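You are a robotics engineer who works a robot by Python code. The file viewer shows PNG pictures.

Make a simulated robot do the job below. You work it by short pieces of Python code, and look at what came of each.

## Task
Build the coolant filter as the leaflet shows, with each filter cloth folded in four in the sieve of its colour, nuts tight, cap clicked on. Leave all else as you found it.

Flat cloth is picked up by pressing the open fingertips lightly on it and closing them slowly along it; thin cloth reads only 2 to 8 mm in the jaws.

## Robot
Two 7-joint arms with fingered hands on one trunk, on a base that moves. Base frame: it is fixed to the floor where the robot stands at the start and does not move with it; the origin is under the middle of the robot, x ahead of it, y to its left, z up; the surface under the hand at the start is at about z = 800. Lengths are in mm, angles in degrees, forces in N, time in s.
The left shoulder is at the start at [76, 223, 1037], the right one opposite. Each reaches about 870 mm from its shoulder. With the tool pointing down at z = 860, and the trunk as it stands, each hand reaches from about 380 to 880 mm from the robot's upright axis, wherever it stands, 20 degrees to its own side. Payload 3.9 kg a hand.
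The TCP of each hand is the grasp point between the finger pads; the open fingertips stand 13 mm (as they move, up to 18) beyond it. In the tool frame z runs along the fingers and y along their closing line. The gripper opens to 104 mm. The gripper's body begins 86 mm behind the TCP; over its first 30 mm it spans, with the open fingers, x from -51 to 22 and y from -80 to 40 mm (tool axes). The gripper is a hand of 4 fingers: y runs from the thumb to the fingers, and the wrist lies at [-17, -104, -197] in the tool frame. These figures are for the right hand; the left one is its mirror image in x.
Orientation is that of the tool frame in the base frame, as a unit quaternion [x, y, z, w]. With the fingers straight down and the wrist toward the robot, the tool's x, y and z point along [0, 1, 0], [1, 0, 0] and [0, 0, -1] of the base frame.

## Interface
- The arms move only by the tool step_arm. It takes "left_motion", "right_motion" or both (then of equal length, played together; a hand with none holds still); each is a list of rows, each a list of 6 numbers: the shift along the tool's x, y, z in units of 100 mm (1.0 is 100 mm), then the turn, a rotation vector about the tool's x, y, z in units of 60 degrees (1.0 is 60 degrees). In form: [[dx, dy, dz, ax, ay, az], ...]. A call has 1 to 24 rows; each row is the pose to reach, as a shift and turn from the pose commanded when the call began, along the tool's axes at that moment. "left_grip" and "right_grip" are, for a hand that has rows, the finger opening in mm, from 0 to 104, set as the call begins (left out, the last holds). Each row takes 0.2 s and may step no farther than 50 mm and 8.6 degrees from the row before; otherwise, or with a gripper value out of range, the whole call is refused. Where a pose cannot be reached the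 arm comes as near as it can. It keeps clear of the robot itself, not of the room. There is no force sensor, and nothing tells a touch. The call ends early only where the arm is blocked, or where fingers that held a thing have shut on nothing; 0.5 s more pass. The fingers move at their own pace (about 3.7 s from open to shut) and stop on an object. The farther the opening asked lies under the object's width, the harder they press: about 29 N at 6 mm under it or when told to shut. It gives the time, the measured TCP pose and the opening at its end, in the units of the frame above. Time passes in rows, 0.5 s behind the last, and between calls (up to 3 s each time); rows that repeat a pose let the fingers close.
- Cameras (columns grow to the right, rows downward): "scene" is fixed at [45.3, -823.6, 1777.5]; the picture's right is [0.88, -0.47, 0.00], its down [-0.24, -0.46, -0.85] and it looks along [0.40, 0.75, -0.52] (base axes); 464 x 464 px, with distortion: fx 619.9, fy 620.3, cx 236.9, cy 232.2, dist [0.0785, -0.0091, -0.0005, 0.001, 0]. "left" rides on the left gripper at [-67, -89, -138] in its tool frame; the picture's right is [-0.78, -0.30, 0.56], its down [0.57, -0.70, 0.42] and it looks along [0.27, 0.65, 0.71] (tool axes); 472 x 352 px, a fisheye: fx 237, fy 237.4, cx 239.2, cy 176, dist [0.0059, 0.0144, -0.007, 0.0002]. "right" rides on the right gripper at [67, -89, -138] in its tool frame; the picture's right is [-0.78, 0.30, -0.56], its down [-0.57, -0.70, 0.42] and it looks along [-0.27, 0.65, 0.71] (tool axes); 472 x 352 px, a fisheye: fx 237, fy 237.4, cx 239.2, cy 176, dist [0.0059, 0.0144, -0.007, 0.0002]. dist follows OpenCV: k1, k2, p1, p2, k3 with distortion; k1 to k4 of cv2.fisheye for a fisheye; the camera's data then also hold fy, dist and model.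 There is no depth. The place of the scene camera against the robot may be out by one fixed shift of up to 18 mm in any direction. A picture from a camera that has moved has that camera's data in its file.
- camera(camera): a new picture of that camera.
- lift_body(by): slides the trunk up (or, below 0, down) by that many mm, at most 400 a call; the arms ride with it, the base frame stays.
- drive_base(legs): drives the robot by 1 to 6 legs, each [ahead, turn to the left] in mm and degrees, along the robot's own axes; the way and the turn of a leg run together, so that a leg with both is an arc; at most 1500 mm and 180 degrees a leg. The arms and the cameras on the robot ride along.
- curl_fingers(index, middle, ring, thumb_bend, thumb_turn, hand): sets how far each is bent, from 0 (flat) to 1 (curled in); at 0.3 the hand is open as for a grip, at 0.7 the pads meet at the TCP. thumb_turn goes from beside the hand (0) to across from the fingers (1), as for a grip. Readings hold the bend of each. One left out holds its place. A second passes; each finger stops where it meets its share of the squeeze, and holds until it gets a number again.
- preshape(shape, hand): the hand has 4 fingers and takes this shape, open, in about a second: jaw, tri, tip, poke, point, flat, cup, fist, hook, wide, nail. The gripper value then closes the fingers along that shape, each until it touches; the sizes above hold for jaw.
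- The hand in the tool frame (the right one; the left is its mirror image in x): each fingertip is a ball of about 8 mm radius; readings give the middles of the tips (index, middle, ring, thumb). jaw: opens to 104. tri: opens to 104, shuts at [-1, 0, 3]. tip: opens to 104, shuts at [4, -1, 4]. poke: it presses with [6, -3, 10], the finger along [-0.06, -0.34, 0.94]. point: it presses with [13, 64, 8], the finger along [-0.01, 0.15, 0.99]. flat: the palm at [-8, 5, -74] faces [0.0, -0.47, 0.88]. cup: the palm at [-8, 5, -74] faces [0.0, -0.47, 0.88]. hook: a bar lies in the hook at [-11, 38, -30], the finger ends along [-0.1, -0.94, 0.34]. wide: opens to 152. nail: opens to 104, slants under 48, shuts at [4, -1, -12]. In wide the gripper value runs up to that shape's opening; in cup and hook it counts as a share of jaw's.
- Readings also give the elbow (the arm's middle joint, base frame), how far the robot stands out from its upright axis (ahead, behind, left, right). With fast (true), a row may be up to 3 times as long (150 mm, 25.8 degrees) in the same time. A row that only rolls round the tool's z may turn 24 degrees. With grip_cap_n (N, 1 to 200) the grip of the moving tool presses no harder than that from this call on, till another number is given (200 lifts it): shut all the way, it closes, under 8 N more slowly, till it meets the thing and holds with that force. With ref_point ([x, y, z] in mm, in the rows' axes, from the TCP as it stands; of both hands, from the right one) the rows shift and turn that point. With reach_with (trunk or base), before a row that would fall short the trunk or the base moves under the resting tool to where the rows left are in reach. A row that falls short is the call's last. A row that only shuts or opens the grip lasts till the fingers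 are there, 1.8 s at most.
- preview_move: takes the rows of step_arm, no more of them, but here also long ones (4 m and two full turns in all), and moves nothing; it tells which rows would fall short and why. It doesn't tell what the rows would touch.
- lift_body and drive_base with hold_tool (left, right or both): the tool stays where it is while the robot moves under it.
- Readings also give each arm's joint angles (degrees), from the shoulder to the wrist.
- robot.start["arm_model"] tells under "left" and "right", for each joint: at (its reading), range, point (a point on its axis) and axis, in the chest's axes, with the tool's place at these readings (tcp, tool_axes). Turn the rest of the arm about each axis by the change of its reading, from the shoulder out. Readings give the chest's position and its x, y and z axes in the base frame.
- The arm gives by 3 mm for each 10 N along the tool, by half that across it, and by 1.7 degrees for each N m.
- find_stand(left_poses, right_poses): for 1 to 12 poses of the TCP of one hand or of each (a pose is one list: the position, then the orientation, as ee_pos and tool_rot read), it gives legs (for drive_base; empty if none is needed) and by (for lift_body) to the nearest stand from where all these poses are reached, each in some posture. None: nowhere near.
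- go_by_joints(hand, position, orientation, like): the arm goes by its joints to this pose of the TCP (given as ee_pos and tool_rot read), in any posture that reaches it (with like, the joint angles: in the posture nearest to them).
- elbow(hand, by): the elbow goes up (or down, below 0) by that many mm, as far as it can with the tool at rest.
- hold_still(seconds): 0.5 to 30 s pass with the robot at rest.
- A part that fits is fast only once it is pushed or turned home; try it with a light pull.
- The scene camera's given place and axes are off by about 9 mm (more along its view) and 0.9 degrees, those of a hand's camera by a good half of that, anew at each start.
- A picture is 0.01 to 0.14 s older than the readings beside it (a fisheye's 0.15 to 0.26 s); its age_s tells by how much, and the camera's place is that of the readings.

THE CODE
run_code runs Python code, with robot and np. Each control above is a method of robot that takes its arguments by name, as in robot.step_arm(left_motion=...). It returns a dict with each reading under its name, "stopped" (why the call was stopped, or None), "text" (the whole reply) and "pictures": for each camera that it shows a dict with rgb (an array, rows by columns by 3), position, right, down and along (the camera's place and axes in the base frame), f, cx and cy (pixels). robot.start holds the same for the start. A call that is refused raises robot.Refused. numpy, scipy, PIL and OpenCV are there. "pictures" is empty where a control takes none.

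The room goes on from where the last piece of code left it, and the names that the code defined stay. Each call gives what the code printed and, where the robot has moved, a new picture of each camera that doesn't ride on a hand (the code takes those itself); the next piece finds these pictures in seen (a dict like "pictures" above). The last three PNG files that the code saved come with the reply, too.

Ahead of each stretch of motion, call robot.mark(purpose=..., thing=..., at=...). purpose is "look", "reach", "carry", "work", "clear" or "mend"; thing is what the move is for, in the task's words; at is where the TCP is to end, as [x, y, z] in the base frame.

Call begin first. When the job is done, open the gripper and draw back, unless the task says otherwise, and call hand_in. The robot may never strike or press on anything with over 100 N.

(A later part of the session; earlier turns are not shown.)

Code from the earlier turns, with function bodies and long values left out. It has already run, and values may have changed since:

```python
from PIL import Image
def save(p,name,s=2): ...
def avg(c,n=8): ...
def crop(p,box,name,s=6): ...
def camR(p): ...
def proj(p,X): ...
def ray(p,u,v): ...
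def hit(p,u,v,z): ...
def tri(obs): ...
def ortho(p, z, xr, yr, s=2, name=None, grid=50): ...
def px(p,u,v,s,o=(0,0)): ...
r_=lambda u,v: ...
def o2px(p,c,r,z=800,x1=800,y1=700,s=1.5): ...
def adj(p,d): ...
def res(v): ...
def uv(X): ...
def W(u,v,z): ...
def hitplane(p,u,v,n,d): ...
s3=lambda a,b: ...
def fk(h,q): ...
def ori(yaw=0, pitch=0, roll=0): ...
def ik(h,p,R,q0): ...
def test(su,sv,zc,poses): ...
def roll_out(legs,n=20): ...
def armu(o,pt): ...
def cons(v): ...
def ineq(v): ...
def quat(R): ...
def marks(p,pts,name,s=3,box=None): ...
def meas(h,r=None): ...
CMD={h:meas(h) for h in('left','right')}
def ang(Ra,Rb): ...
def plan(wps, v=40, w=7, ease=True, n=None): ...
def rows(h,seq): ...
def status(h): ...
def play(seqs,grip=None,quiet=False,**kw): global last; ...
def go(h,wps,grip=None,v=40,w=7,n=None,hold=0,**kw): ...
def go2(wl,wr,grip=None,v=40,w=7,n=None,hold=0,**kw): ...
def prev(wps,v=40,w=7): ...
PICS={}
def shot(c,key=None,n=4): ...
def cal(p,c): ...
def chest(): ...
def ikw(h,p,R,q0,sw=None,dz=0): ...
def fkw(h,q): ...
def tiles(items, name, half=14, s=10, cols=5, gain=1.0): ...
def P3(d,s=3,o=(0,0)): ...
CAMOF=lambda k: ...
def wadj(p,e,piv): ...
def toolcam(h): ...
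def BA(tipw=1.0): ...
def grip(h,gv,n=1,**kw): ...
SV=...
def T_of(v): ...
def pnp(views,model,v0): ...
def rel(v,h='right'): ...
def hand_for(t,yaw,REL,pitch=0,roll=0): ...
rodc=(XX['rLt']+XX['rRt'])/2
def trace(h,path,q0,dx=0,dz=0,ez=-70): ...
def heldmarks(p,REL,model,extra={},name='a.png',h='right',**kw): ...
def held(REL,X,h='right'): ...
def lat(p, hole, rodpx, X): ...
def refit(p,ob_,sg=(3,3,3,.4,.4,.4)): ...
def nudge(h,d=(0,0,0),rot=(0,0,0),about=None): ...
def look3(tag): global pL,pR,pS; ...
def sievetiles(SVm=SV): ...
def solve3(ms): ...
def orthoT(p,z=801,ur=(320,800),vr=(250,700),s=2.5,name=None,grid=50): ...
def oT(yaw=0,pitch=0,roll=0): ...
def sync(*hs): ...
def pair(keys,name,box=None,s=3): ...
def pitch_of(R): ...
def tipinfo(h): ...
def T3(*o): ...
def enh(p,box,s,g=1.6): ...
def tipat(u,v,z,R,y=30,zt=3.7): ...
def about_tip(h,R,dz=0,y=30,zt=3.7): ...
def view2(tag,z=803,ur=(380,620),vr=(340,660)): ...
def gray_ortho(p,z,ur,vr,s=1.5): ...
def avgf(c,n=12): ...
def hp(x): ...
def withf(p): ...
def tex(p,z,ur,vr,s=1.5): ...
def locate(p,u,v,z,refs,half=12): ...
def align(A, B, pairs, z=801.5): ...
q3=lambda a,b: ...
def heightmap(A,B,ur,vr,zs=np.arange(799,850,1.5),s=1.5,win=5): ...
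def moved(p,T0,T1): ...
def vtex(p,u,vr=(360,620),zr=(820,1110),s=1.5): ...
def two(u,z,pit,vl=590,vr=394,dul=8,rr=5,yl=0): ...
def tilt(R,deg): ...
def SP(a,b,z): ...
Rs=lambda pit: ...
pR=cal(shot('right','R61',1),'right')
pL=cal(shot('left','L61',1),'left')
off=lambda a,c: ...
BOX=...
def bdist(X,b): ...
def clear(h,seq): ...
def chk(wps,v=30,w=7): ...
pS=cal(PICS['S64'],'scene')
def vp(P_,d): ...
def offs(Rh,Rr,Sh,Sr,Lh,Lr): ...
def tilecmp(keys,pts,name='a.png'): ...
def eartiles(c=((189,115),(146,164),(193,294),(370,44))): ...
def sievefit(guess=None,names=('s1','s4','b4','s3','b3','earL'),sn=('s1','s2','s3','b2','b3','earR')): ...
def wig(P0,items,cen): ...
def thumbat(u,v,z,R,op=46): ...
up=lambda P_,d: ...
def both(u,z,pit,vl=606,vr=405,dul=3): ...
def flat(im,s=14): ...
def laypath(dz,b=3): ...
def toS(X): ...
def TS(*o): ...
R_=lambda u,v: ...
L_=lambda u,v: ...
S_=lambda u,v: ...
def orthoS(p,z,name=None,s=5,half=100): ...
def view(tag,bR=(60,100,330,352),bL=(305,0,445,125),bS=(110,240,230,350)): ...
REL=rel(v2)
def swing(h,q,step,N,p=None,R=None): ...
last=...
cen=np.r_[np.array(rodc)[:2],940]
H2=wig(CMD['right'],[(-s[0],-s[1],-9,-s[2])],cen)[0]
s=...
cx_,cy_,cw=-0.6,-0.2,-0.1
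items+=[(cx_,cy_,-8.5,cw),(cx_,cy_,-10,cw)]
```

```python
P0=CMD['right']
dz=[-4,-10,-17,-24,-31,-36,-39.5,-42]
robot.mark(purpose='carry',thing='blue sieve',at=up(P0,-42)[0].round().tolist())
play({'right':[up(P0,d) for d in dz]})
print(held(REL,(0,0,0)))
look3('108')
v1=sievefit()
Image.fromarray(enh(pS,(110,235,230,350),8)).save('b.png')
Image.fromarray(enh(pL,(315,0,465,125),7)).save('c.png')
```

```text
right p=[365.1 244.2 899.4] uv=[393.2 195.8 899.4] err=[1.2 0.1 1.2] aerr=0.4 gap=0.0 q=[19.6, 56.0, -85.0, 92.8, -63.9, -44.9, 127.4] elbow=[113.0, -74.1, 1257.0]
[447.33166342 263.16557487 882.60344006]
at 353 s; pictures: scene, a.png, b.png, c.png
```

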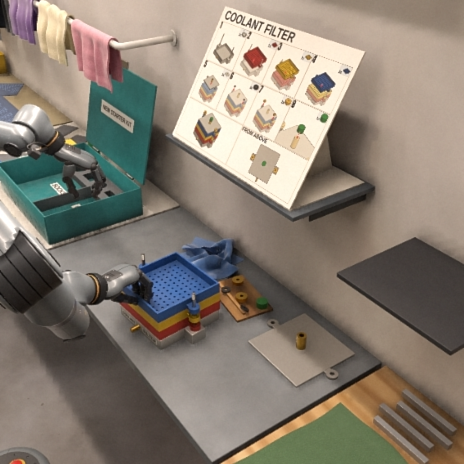

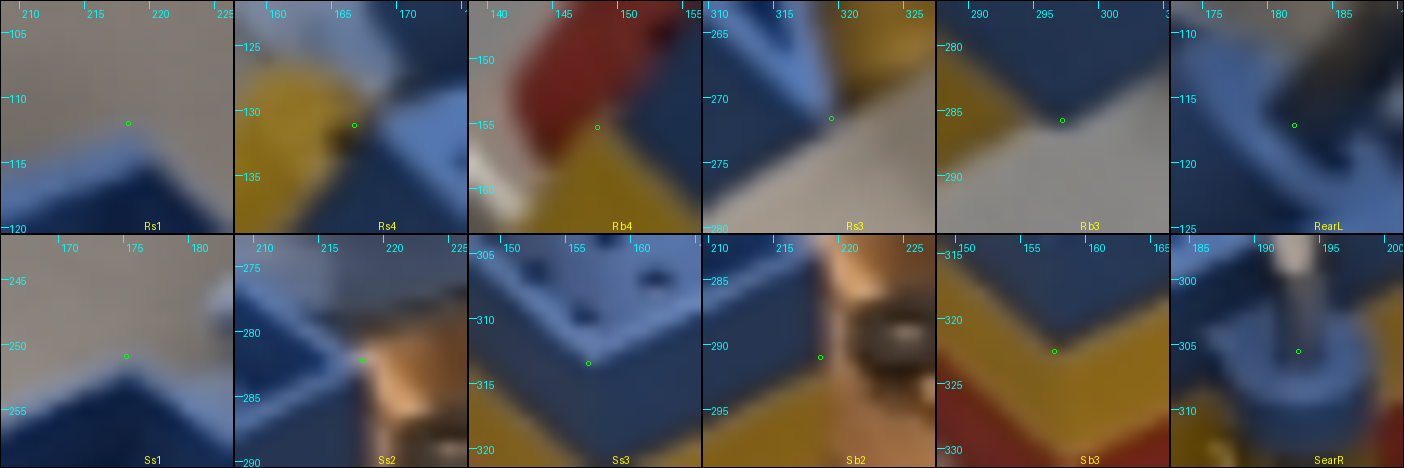

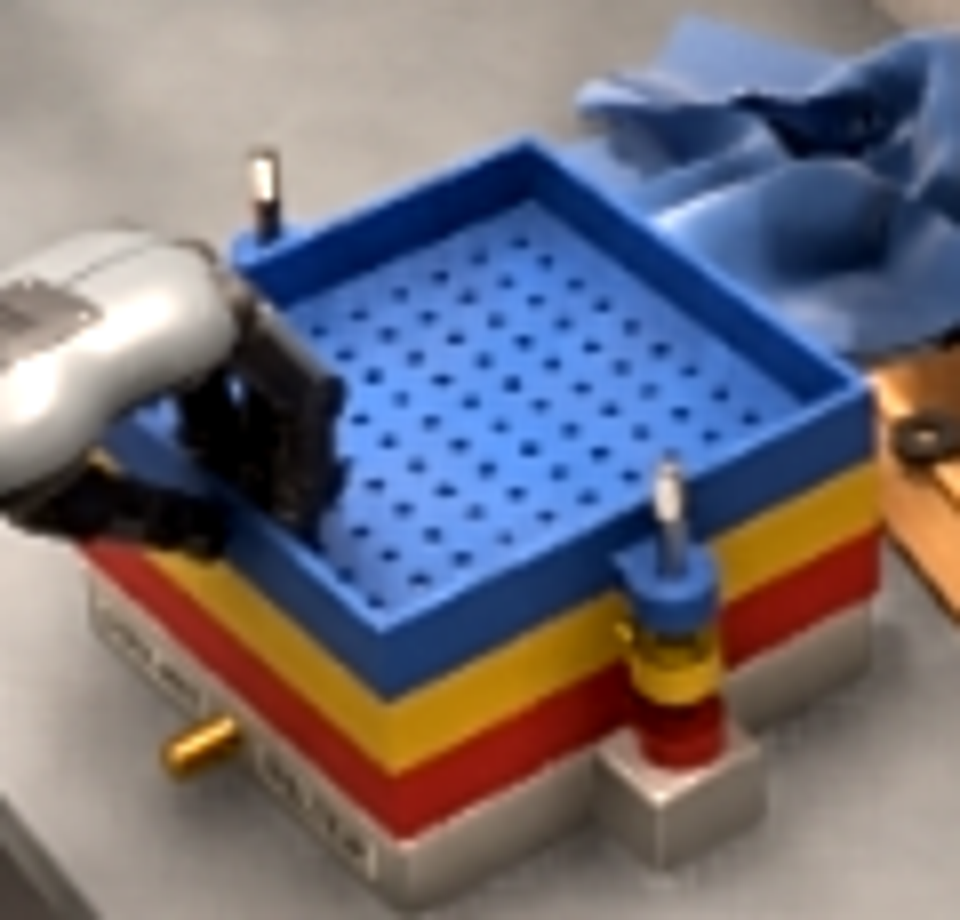

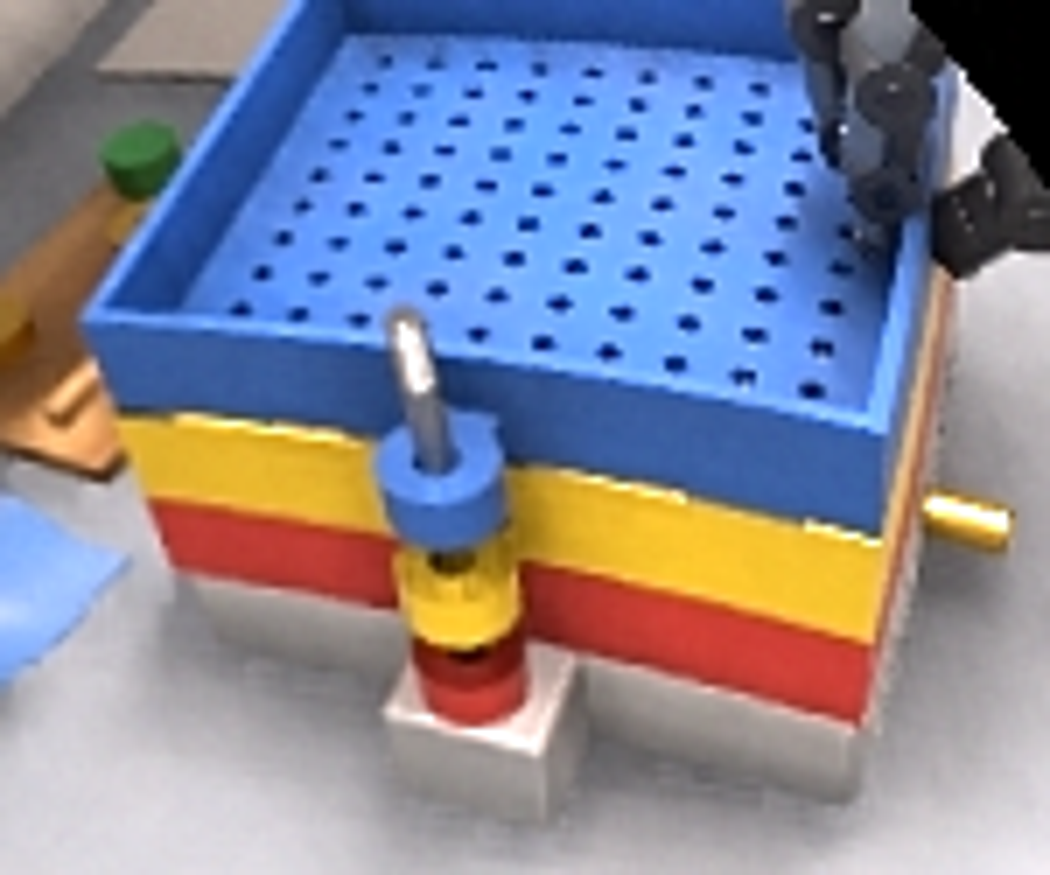

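```python
orthoT(pL,803,(540,800),(250,520),4,'a.png',20)
orthoT(PICS['R98'] if False else cal(PICS['R98'],'right'),803,(540,800),(250,520),4,'b.png',20)
orthoT(cal(PICS['R93'],'right'),803,(540,800),(250,520),4,'c.png',20)
```

```text
at 353 s; pictures: a.png, b.png, c.png
```

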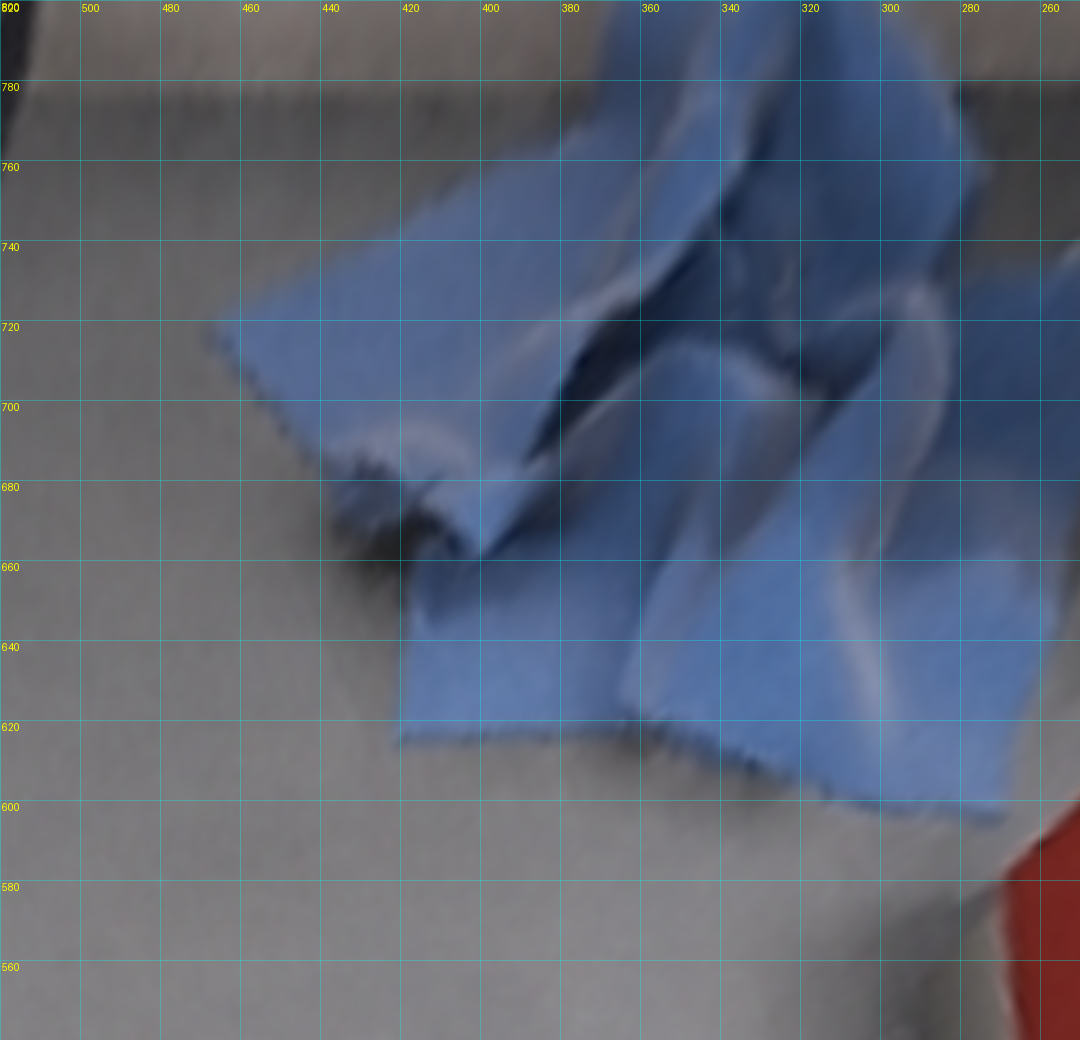

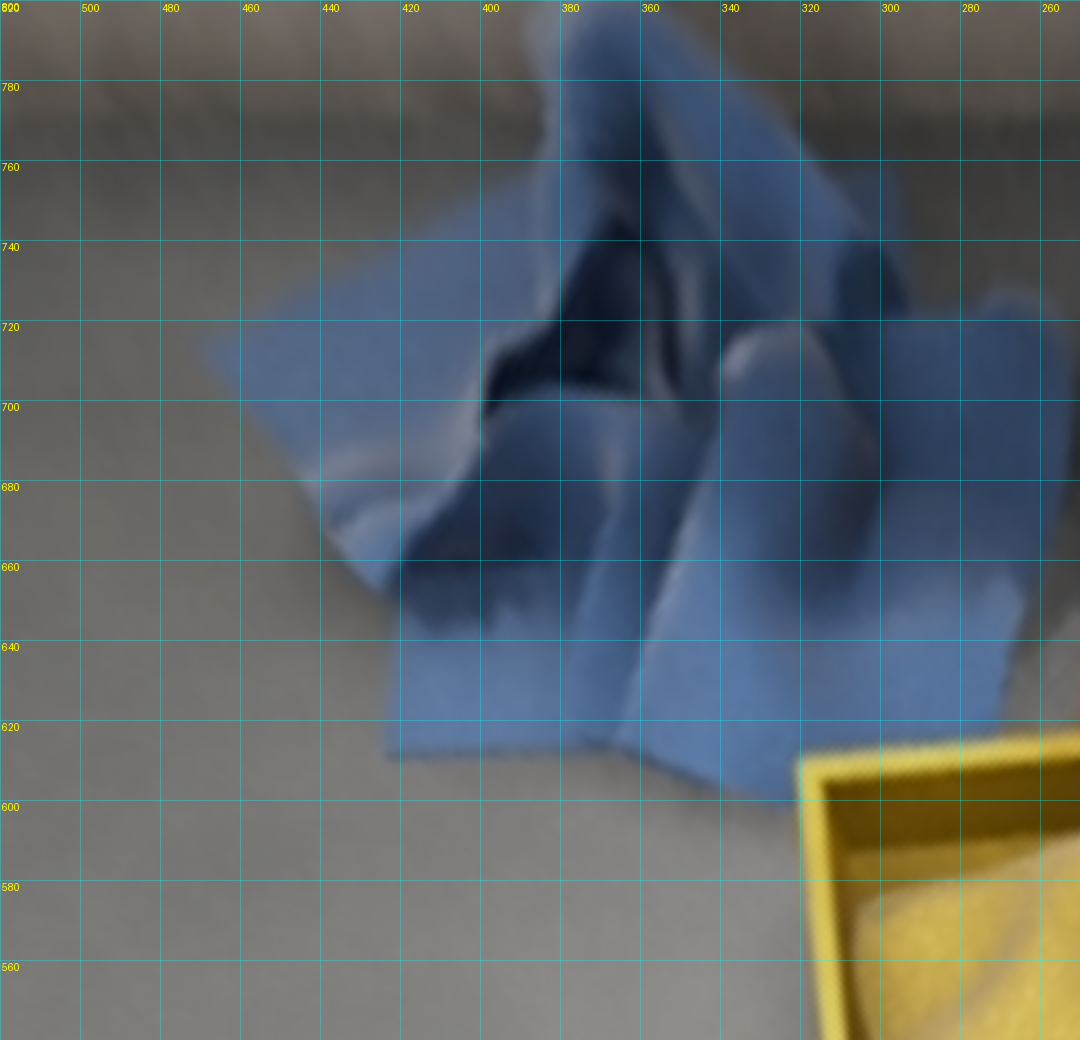

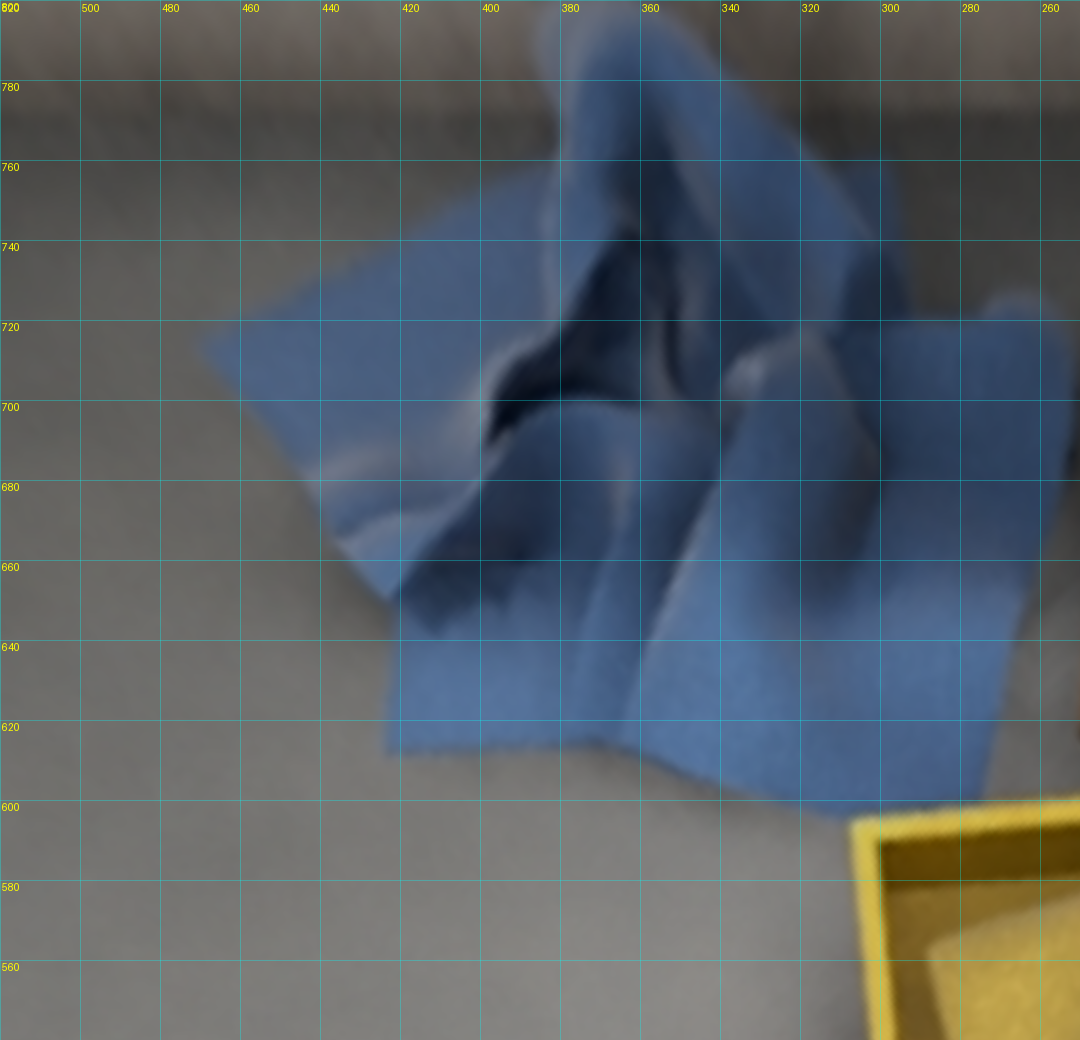

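```python
cz=chest()[0][2]; Rb=chest()[1]
qL=np.array(last['left_joint angles']); qR=np.array([35,55,-70,105,10,-50,75.])
keys={'left':[thumbat(628,407,807.7,oT(0,20)),thumbat(575,600,807.7,oT(0,20)),thumbat(422,619,807.7,oT(0,20)),(W(530,615,809),oT(0,.5)),(W(560,615,950),oT(0,15)),(W(438,615,831),oT(0,30)),(W(400,615,850),oT(0,30))],
 'right':[thumbat(592,390,807.7,oT(0,20)),thumbat(422,393,807.7,oT(0,20)),(W(530,400,809),oT(0,.5)),(W(560,400,950),oT(0,15)),(W(438,400,831),oT(0,30)),(W(400,400,850),oT(0,30)),(W(490,505,811),oT(90,.4))]}
for tz in(1280,1240,1200):
    print('chest',tz)
    for h in keys:
        q=qL if h=='left' else qR
        for P in keys[h]:
            q,e,el=ikw(h,P[0],P[1],q,tz-130,tz-cz); print('  ',h,uv(P[0]),round(e,1),q.round(0))
```

```text
chest 1280
   left [656.9 407.  821. ] 0.0 [ 59.  28. -99.  63.  -3. -44. 116.]
   left [603.9 600.  821. ] 0.0 [ 37.  56. -79.  80. -23. -32. 114.]
   left [450.9 619.  821. ] 0.0 [  6.  68. -60. 105. -38. -39. 112.]
   left [530. 615. 809.] 0.0 [ 28.  61. -66.  97.  16. -41.  74.]
   left [560. 615. 950.] 0.0 [ 17.  64. -42. 112.   9. -48.  68.]
   left [438. 615. 831.] 0.0 [  4.  68. -62. 104. -57. -45. 128.]
   left [400. 615. 850.] 0.0 [-12.  68. -48. 111. -61. -43. 122.]
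   right [620.9 390.  821. ] 0.0 [  64.   15. -106.   60.    3.  -51.  118.]
   right [450.9 393.  821. ] 0.0 [  61.   24. -113.   95.   -4.  -78.  127.]
   right [530. 400. 809.] 0.0 [ 61.  21. -97.  79.  22. -59. 100.]
   right [560. 400. 950.] 0.0 [ 57.  28. -80.  94.   7. -73.  93.]
   right [438. 400. 831.] 0.0 [  63.   19. -120.   94.   -9.  -87.  135.]
   right [400. 400. 850.] 0.0 [  63.   20. -120.  101.  -10.  -94.  134.]
   right [490. 505. 811.] 0.0 [ 65.   5. -93.  34. -49.  40. 102.]
chest 1240
   left [656.9 407.  821. ] 0.0 [ 56.  33. -89.  71.  -2. -48. 105.]
   left [603.9 600.  821. ] 0.0 [ 32.  59. -69.  89. -14. -35. 100.]
   left [450.9 619.  821. ] 0.0 [ -2.  68. -48. 113. -30. -40.  99.]
   left [530. 615. 809.] 0.0 [ 24.  62. -56. 103.  20. -47.  66.]
   left [560. 615. 950.] 0.0 [ 15.  64. -35. 117.  15. -53.  62.]
   left [438. 615. 831.] 0.0 [ -6.  68. -48. 111. -53. -42. 117.]
   left [400. 615. 850.] 0.0 [-21.  65. -36. 119. -55. -39. 111.]
   right [620.9 390.  821. ] 0.0 [ 61.  20. -96.  69.   2. -55. 109.]
   right [450.9 393.  821. ] 0.0 [  59.   28. -106.  102.   -5.  -81.  120.]
   right [530. 400. 809.] 0.0 [ 59.  24. -90.  85.  22. -65.  95.]
   right [560. 400. 950.] 0.0 [ 57.  28. -74.  98.   9. -78.  87.]
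   right [438. 400. 831.] 0.0 [  61.   24. -113.  101.  -12.  -89.  127.]
   right [400. 400. 850.] 0.0 [  61.   25. -114.  108.  -13.  -96.  126.]
   right [490. 505. 811.] 0.0 [ 62.  10. -76.  42. -72.  46. 113.]
chest 1200
   left [656.9 407.  821. ] 0.0 [ 54.  35. -81.  78.   0. -52.  96.]
   left [603.9 600.  821. ] 0.0 [ 28.  60. -60.  96.  -6. -38.  88.]
   left [450.9 619.  821. ] 0.0 [ -8.  67. -38. 120. -22. -41.  88.]
   left [530. 615. 809.] 0.0 [ 21.  63. -48. 109.  25. -53.  60.]
   left [560. 615. 950.] 0.0 [ 15.  63. -29. 120.  21. -59.  57.]
   left [438. 615. 831.] 0.0 [-14.  67. -37. 119. -46. -40. 105.]
   left [400. 615. 850.] 0.0 [-27.  63. -27. 126. -48. -38.  99.]
   right [620.9 390.  821. ] 0.0 [ 60.  23. -88.  75.   2. -60. 101.]
   right [450.9 393.  821. ] 0.0 [ 58.  31. -99. 108.  -5. -84. 113.]
   right [530. 400. 809.] 0.0 [ 58.  26. -83.  91.  23. -71.  90.]
   right [560. 400. 950.] 0.0 [ 56.  27. -68. 101.  10. -82.  82.]
   right [438. 400. 831.] 0.0 [  59.   28. -106.  107.  -14.  -91.  120.]
   right [400. 400. 850.] 0.0 [  60.   28. -108.  114.  -14.  -98.  119.]
   right [490. 505. 811.] 0.0 [ 61.  12. -66.  49. -85.  52. 120.]
at 353 s; pictures: none, as the robot has not moved
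```

```python
P0=CMD['right']
robot.mark(purpose='clear',thing='blue sieve',at=up(P0,75)[0].round().tolist())
play({'right':[P0]*7+[up(P0,d) for d in(4,14,30,50,68,75)]},{'right':26})
print(last['stopped'])
robot.mark(purpose='reach',thing='blue filter cloth',at=thumbat(628,407,807.7,oT(0,20))[0].round().tolist())
last=robot.lift_body(by=-140,hold_tool='right'); print(last['stopped']); sync('left','right')
print(status('left')); print(status('right')); print(last['chest position'])
look3('109'); save(pR,'a.png',2); save(pL,'b.png',2)
```

```text
right p=[365.2 244.2 974.2] uv=[393.3 195.8 974.2] err=[1.3 0.1 1. ] aerr=0.4 gap=24.8 q=[20.5, 65.5, -83.0, 109.4, -54.6, -46.6, 117.1] elbow=[110.0, -101.8, 1297.0]
None
None
left p=[365.6 611.4 849.9] uv=[440.3 560.  849.9] err=[0. 0. 0.] aerr=0.0 gap=30.9 q=[1.5, 54.8, -38.3, 117.1, 22.4, -47.2, 32.8] elbow=[-40.9, 805.1, 1107.1]
right p=[365.1 244.7 974.5] uv=[393.2 196.3 974.5] err=[0. 0. 0.] aerr=0.0 gap=24.8 q=[27.4, 83.0, -80.2, 136.1, -36.1, -50.8, 104.1] elbow=[108.0, -134.1, 1242.9]
[-93.8, 348.3, 1287.7]
at 360 s; pictures: scene, a.png, b.png
```

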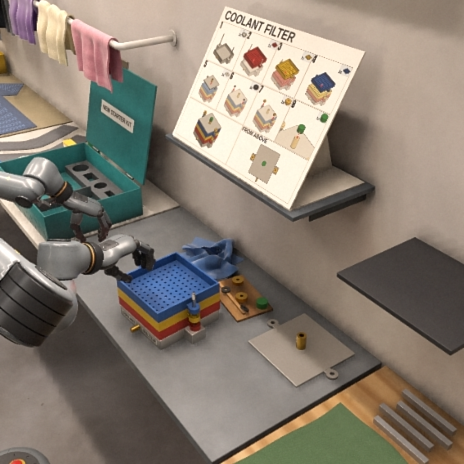

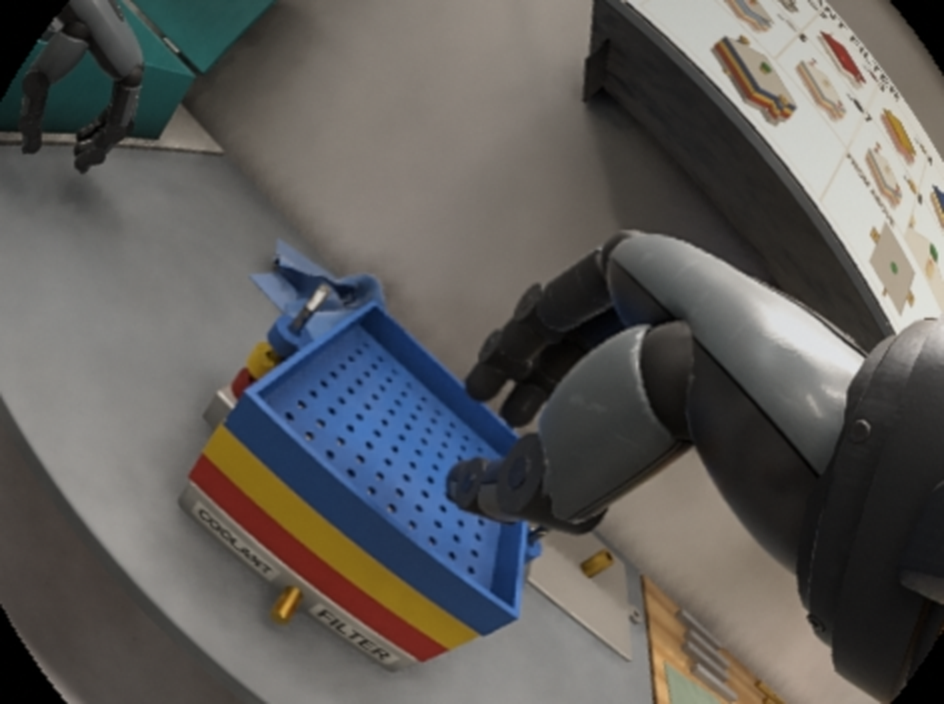

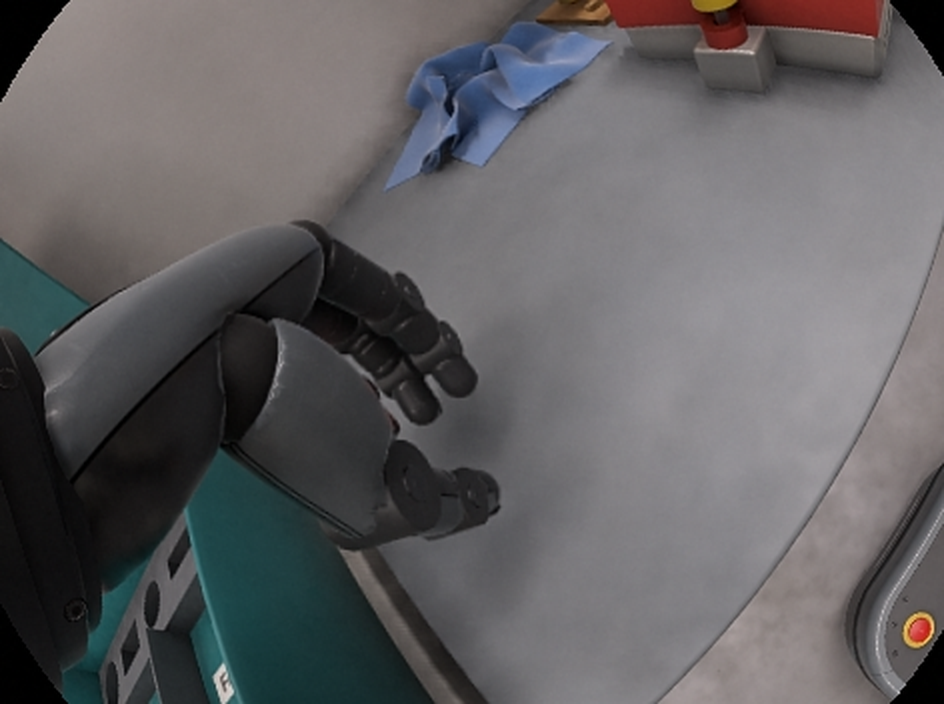

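```python
print(BOX)
BOX['stack']=((385,572),(110,300),(801,910)); BOX['rodL']=((458,478),(295,317),(801,930))
RL=oT(-12,24)
A=thumbat(627,408,807.7,RL)
wps=[(W(560,470,868),oT(-16,14)),up(A,22),up(A,12)]
chk({'left':wps})
robot.mark(purpose='reach',thing='blue filter cloth',at=A[0].round().tolist())
go('left',wps,grip=46,v=35,w=6)
look3('110'); save(pL,'b.png',2)
orthoT(pL,803,(540,800),(250,520),4,'a.png',20)
t,R=meas('left'); print([uv(x) for x in np.array(last['left_fingertips'])@R.T+t])
```

```text
{'shelf': ((582, 800), (-102, 353), (1180, 1600)), 'dshelf': ((588, 800), (-700, -227), (1120, 1145)), 'teal': ((363, 655), (678, 1100), (780, 897)), 'teallid': ((655, 740), (678, 1100), (780, 1190)), 'wall': ((778, 900), (-900, 1500), (0, 2000)), 'towels': ((603, 800), (680, 1500), (1190, 1400)), 'rodL': ((464, 472), (301, 309), (800, 930)), 'rodR': ((483, 491), (99, 107), (800, 930))}
left close: {}
11 rows; every row is in reach
left fingertips at the last pose, as now bent (base frame): [[620.0, 472.0, 841.0], [621.0, 492.0, 841.0], [622.0, 512.0, 843.0], [577.0, 484.0, 822.0]]
left p=[598.2 482.7 835.3] uv=[654.7 402.8 835.3] err=[0.3 0.6 0.3] aerr=0.3 gap=45.2 q=[25.8, 11.3, -37.7, 60.4, -27.2, -25.0, 61.4] elbow=[103.0, 620.2, 1040.0]
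[array([681.8, 387.5, 844. ]), array([687.1, 408.1, 844.5]), array([689.8, 428.4, 846.6]), array([627. , 407.8, 819.5])]
at 362 s; pictures: scene, b.png, a.png
```

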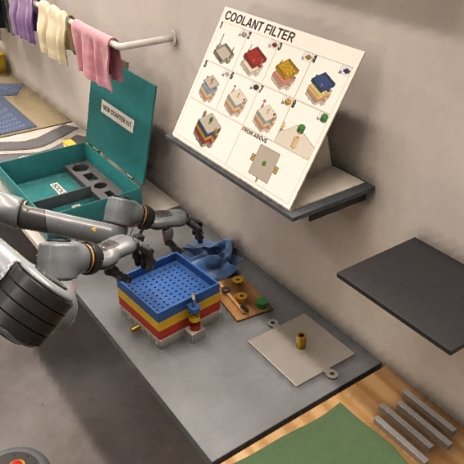

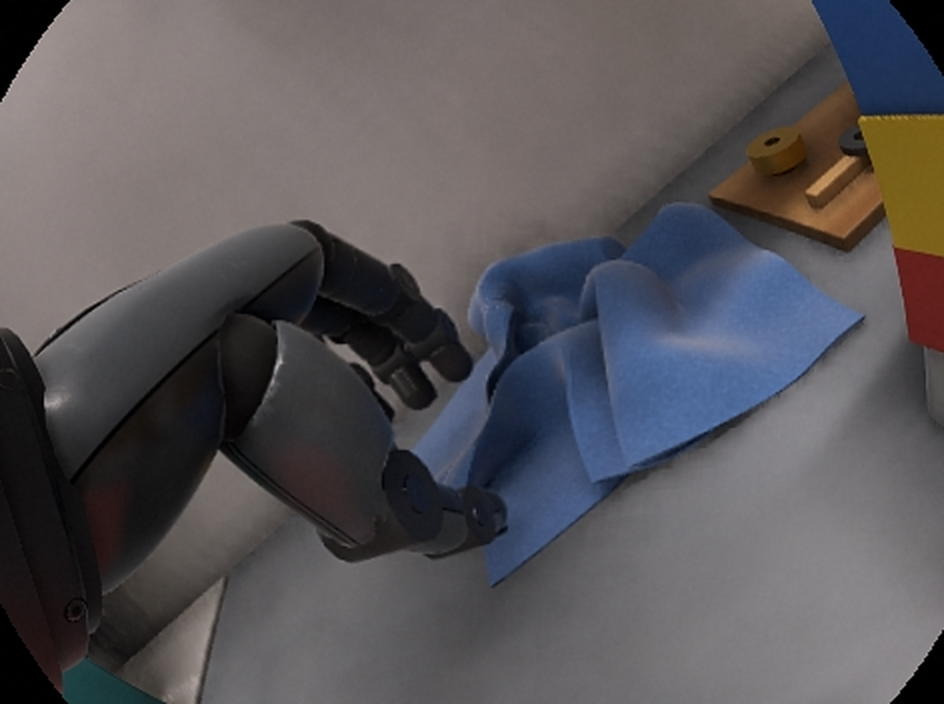

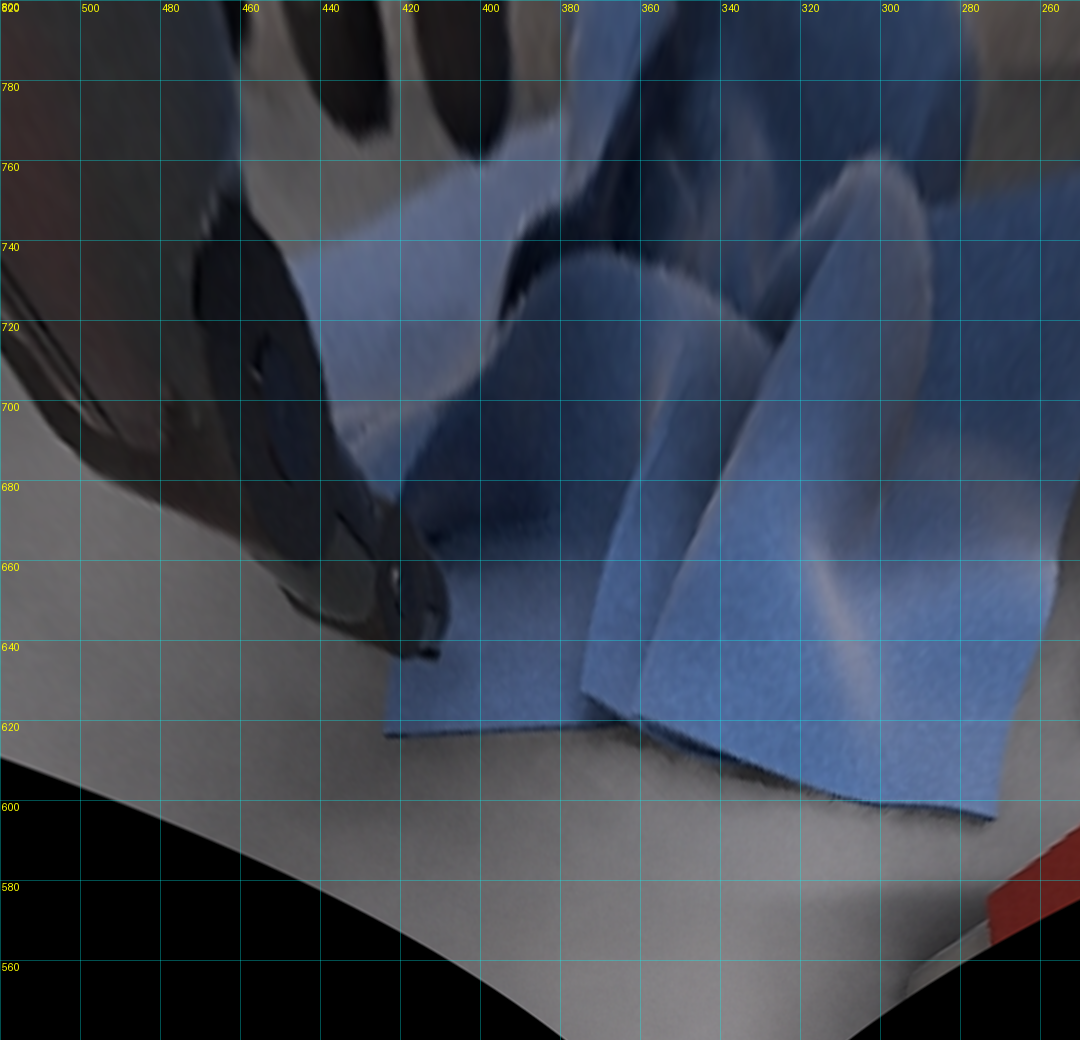

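```python
A=thumbat(631,409,807.7,RL)
go('left',[up(A,4),A],v=4,w=3,hold=1)
robot.mark(purpose='work',thing='blue filter cloth',at=thumbat(585,575,807.7,oT(-4,22))[0].round().tolist())
wps=[thumbat(618,470,807.7,oT(-9,24)),thumbat(585,575,807.7,oT(-4,22))]
s_=plan({'left':wps},13,3); print(clear('left',s_['left']))
play(s_)
look3('111'); save(pL,'b.png',2)
orthoT(pL,803,(500,800),(270,640),3,'a.png',20)
t,R=meas('left'); print([uv(x) for x in np.array(last['left_fingertips'])@R.T+t])
```

```text
left p=[601.8 483.3 826.9] uv=[658.3 402.9 826.9] err=[ 0.1 -0.3  3.9] aerr=0.3 gap=44.2 q=[26.6, 9.8, -36.5, 56.5, -29.5, -22.6, 62.7] elbow=[107.9, 612.9, 1041.0]
{}
left p=[536.2 644.1 826. ] uv=[613.7 570.7 826. ] err=[ 0.6 -2.2  4. ] aerr=0.4 gap=47.3 q=[13.2, 29.9, -33.8, 77.3, -16.4, -25.9, 59.7] elbow=[33.0, 712.0, 1041.9]
[array([642.9, 559.4, 833.6]), array([645.4, 580.5, 833.9]), array([645.4, 601. , 835.9]), array([584.9, 573.8, 812.2])]
at 367 s; pictures: scene, b.png, a.png
```

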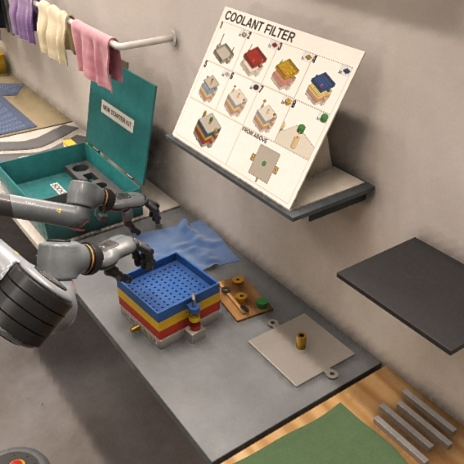

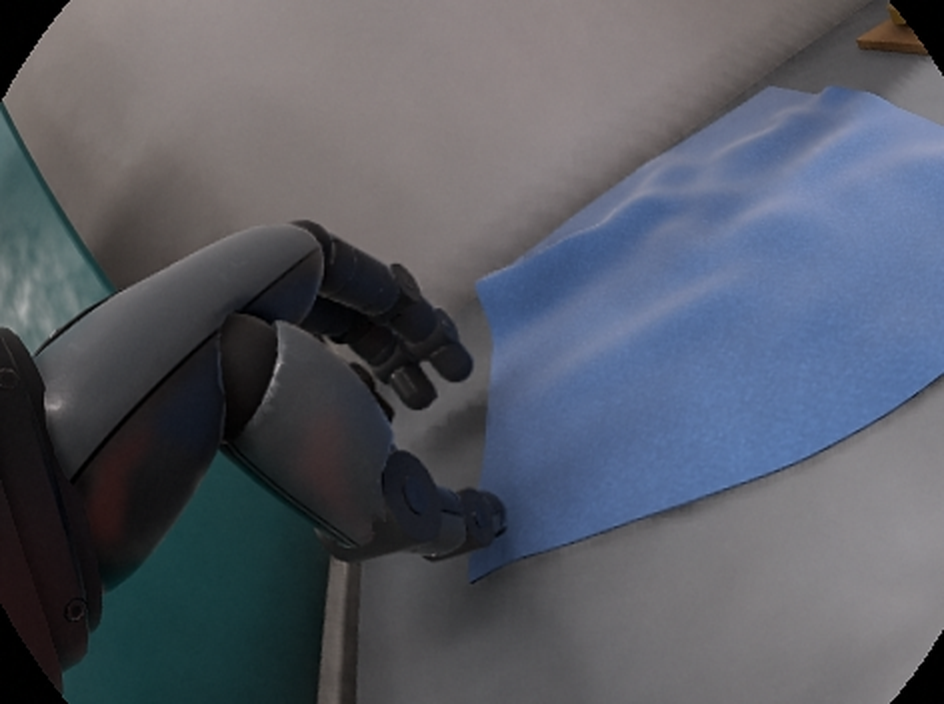

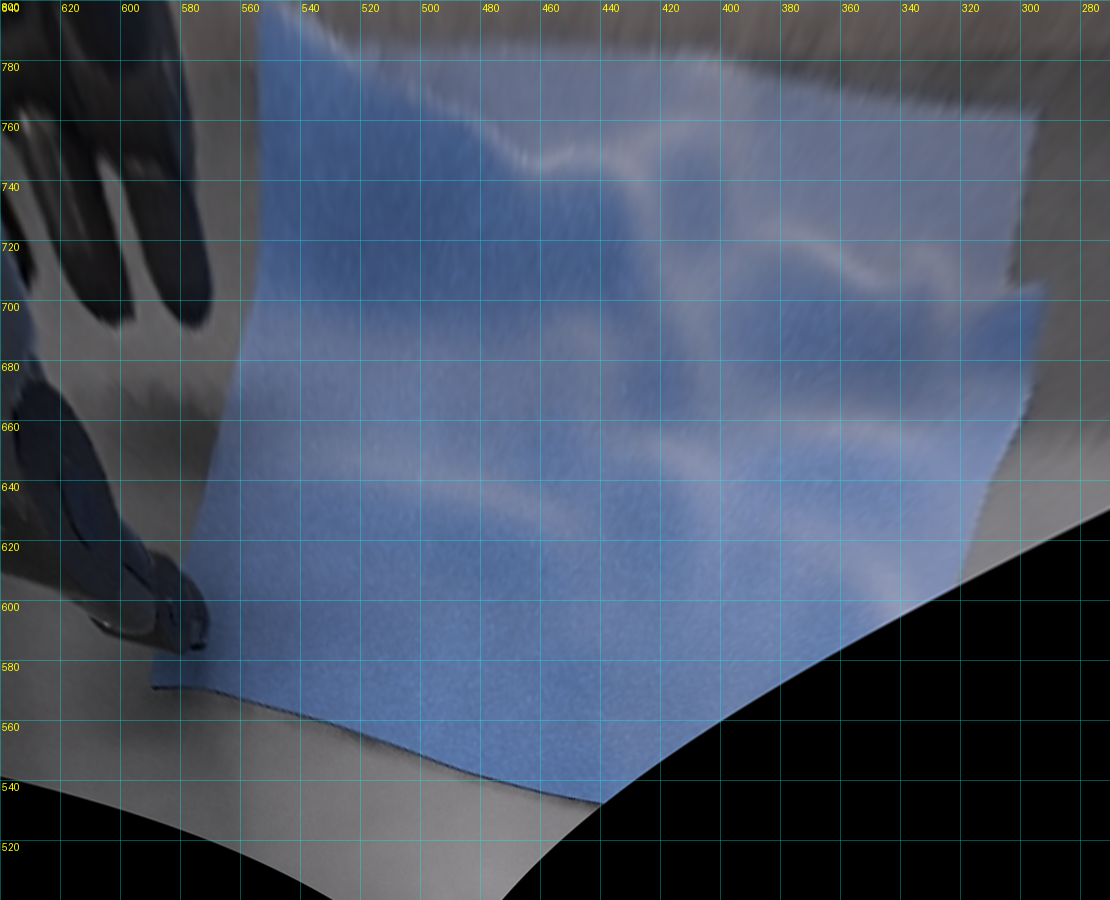

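```python
save(pR,'b.png',2)
orthoT(pR,802,(440,800),(270,640),3,'a.png',20)
```

```text
at 367 s; pictures: b.png, a.png
```

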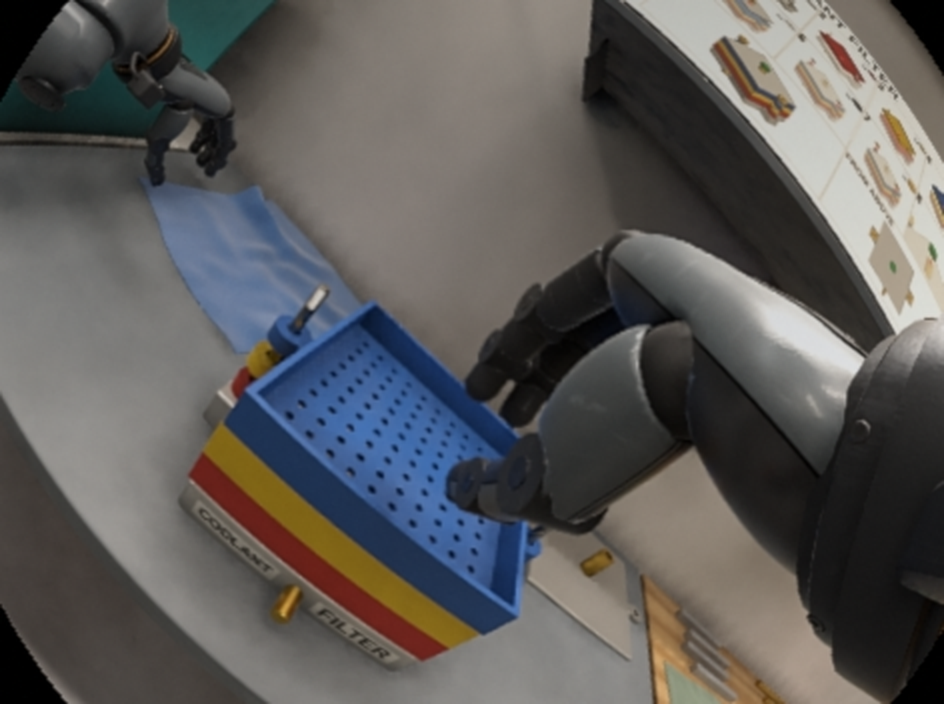

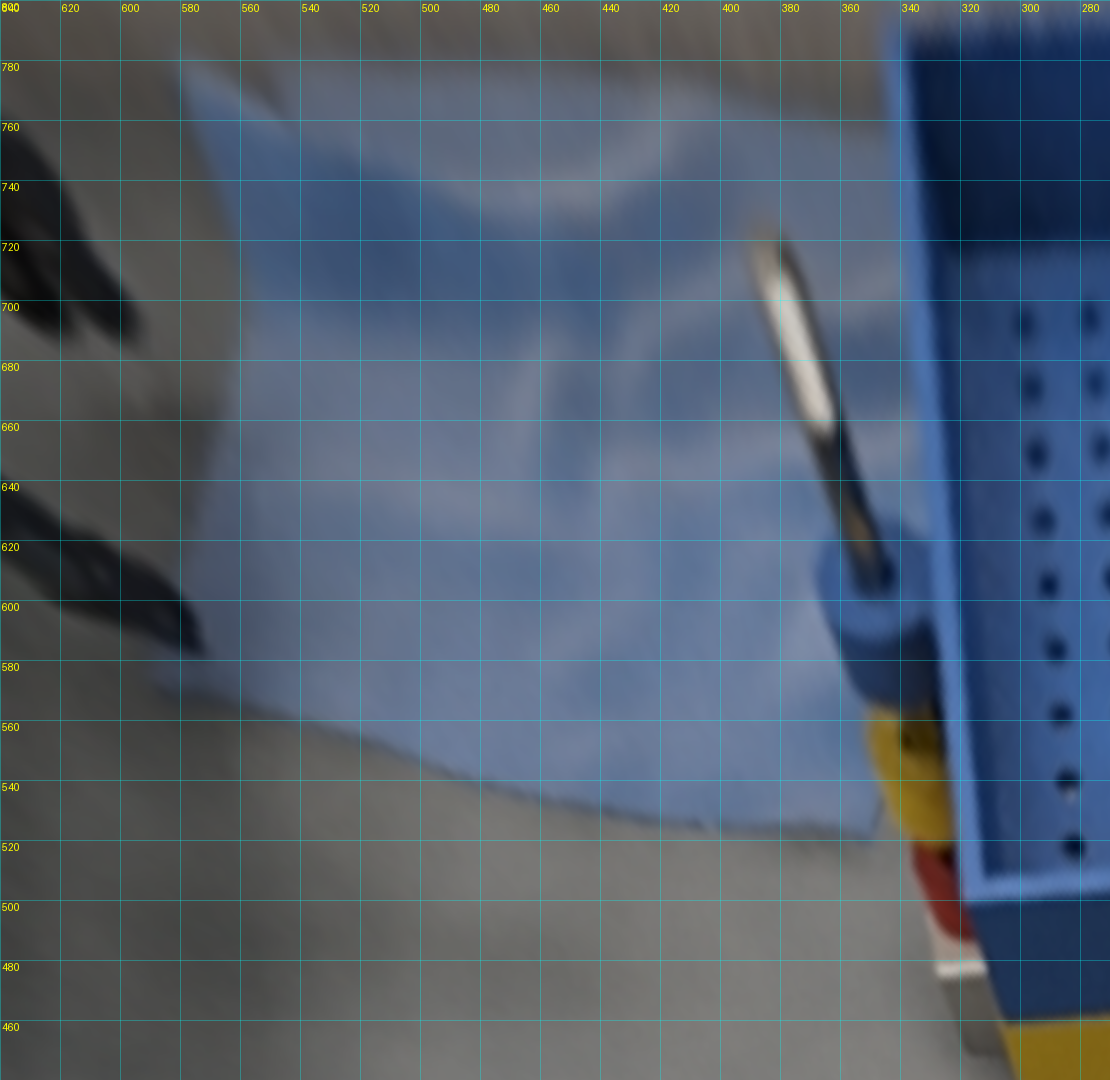

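```python
RR=oT(-8,21)
B=thumbat(532,398,807.7,RR)
wl=[thumbat(579,587,807.7,oT(-3,22)),thumbat(572,600,807.7,oT(-1,21)),thumbat(566,610,807.7,oT(0,21))]
wr=[(W(440,330,985),oT(2,23)),(W(520,400,935),oT(-8,21)),up(B,35)]
chk({'left':wl,'right':wr})
robot.mark(purpose='reach',thing='blue filter cloth',at=B[0].round().tolist())
go2(wl,wr,grip={'right':46},v=32,w=6)
look3('112'); save(pR,'b.png',2)
orthoT(pR,802,(440,800),(270,640),3,'a.png',20)
t,R=meas('right'); print([uv(x) for x in np.array(last['right_fingertips'])@R.T+t])
```

```text
left close: {}
right close: {}
13 rows; every row is in reach
left fingertips at the last pose, as now bent (base frame): [[543.0, 675.0, 829.0], [540.0, 696.0, 829.0], [537.0, 717.0, 831.0], [483.0, 678.0, 808.0]]
right fingertips at the last pose, as now bent (base frame): [[527.0, 470.0, 859.0], [526.0, 450.0, 859.0], [525.0, 430.0, 862.0], [486.0, 461.0, 845.0]]
left p=[513.1 679.8 825.5] uv=[595.3 609.1 825.5] err=[ 0.8 -0.8  4. ] aerr=0.2 gap=47.3 q=[8.9, 32.7, -31.1, 81.4, -16.1, -27.9, 60.6] elbow=[8.9, 725.0, 1043.1]
right p=[505.2 460.7 855.3] uv=[559.6 392.8 855.3] err=[-0.6 -1.3 -1.2] aerr=0.3 gap=43.5 q=[45.7, 16.3, -82.5, 74.4, -11.9, -70.9, 103.6] elbow=[224.1, 132.9, 1093.0]
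[array([589.8, 398.7, 862. ]), array([587.5, 376.8, 863.4]), array([583.8, 357. , 865.5]), array([531.8, 397. , 840.7])]
at 370 s; pictures: scene, b.png, a.png
```

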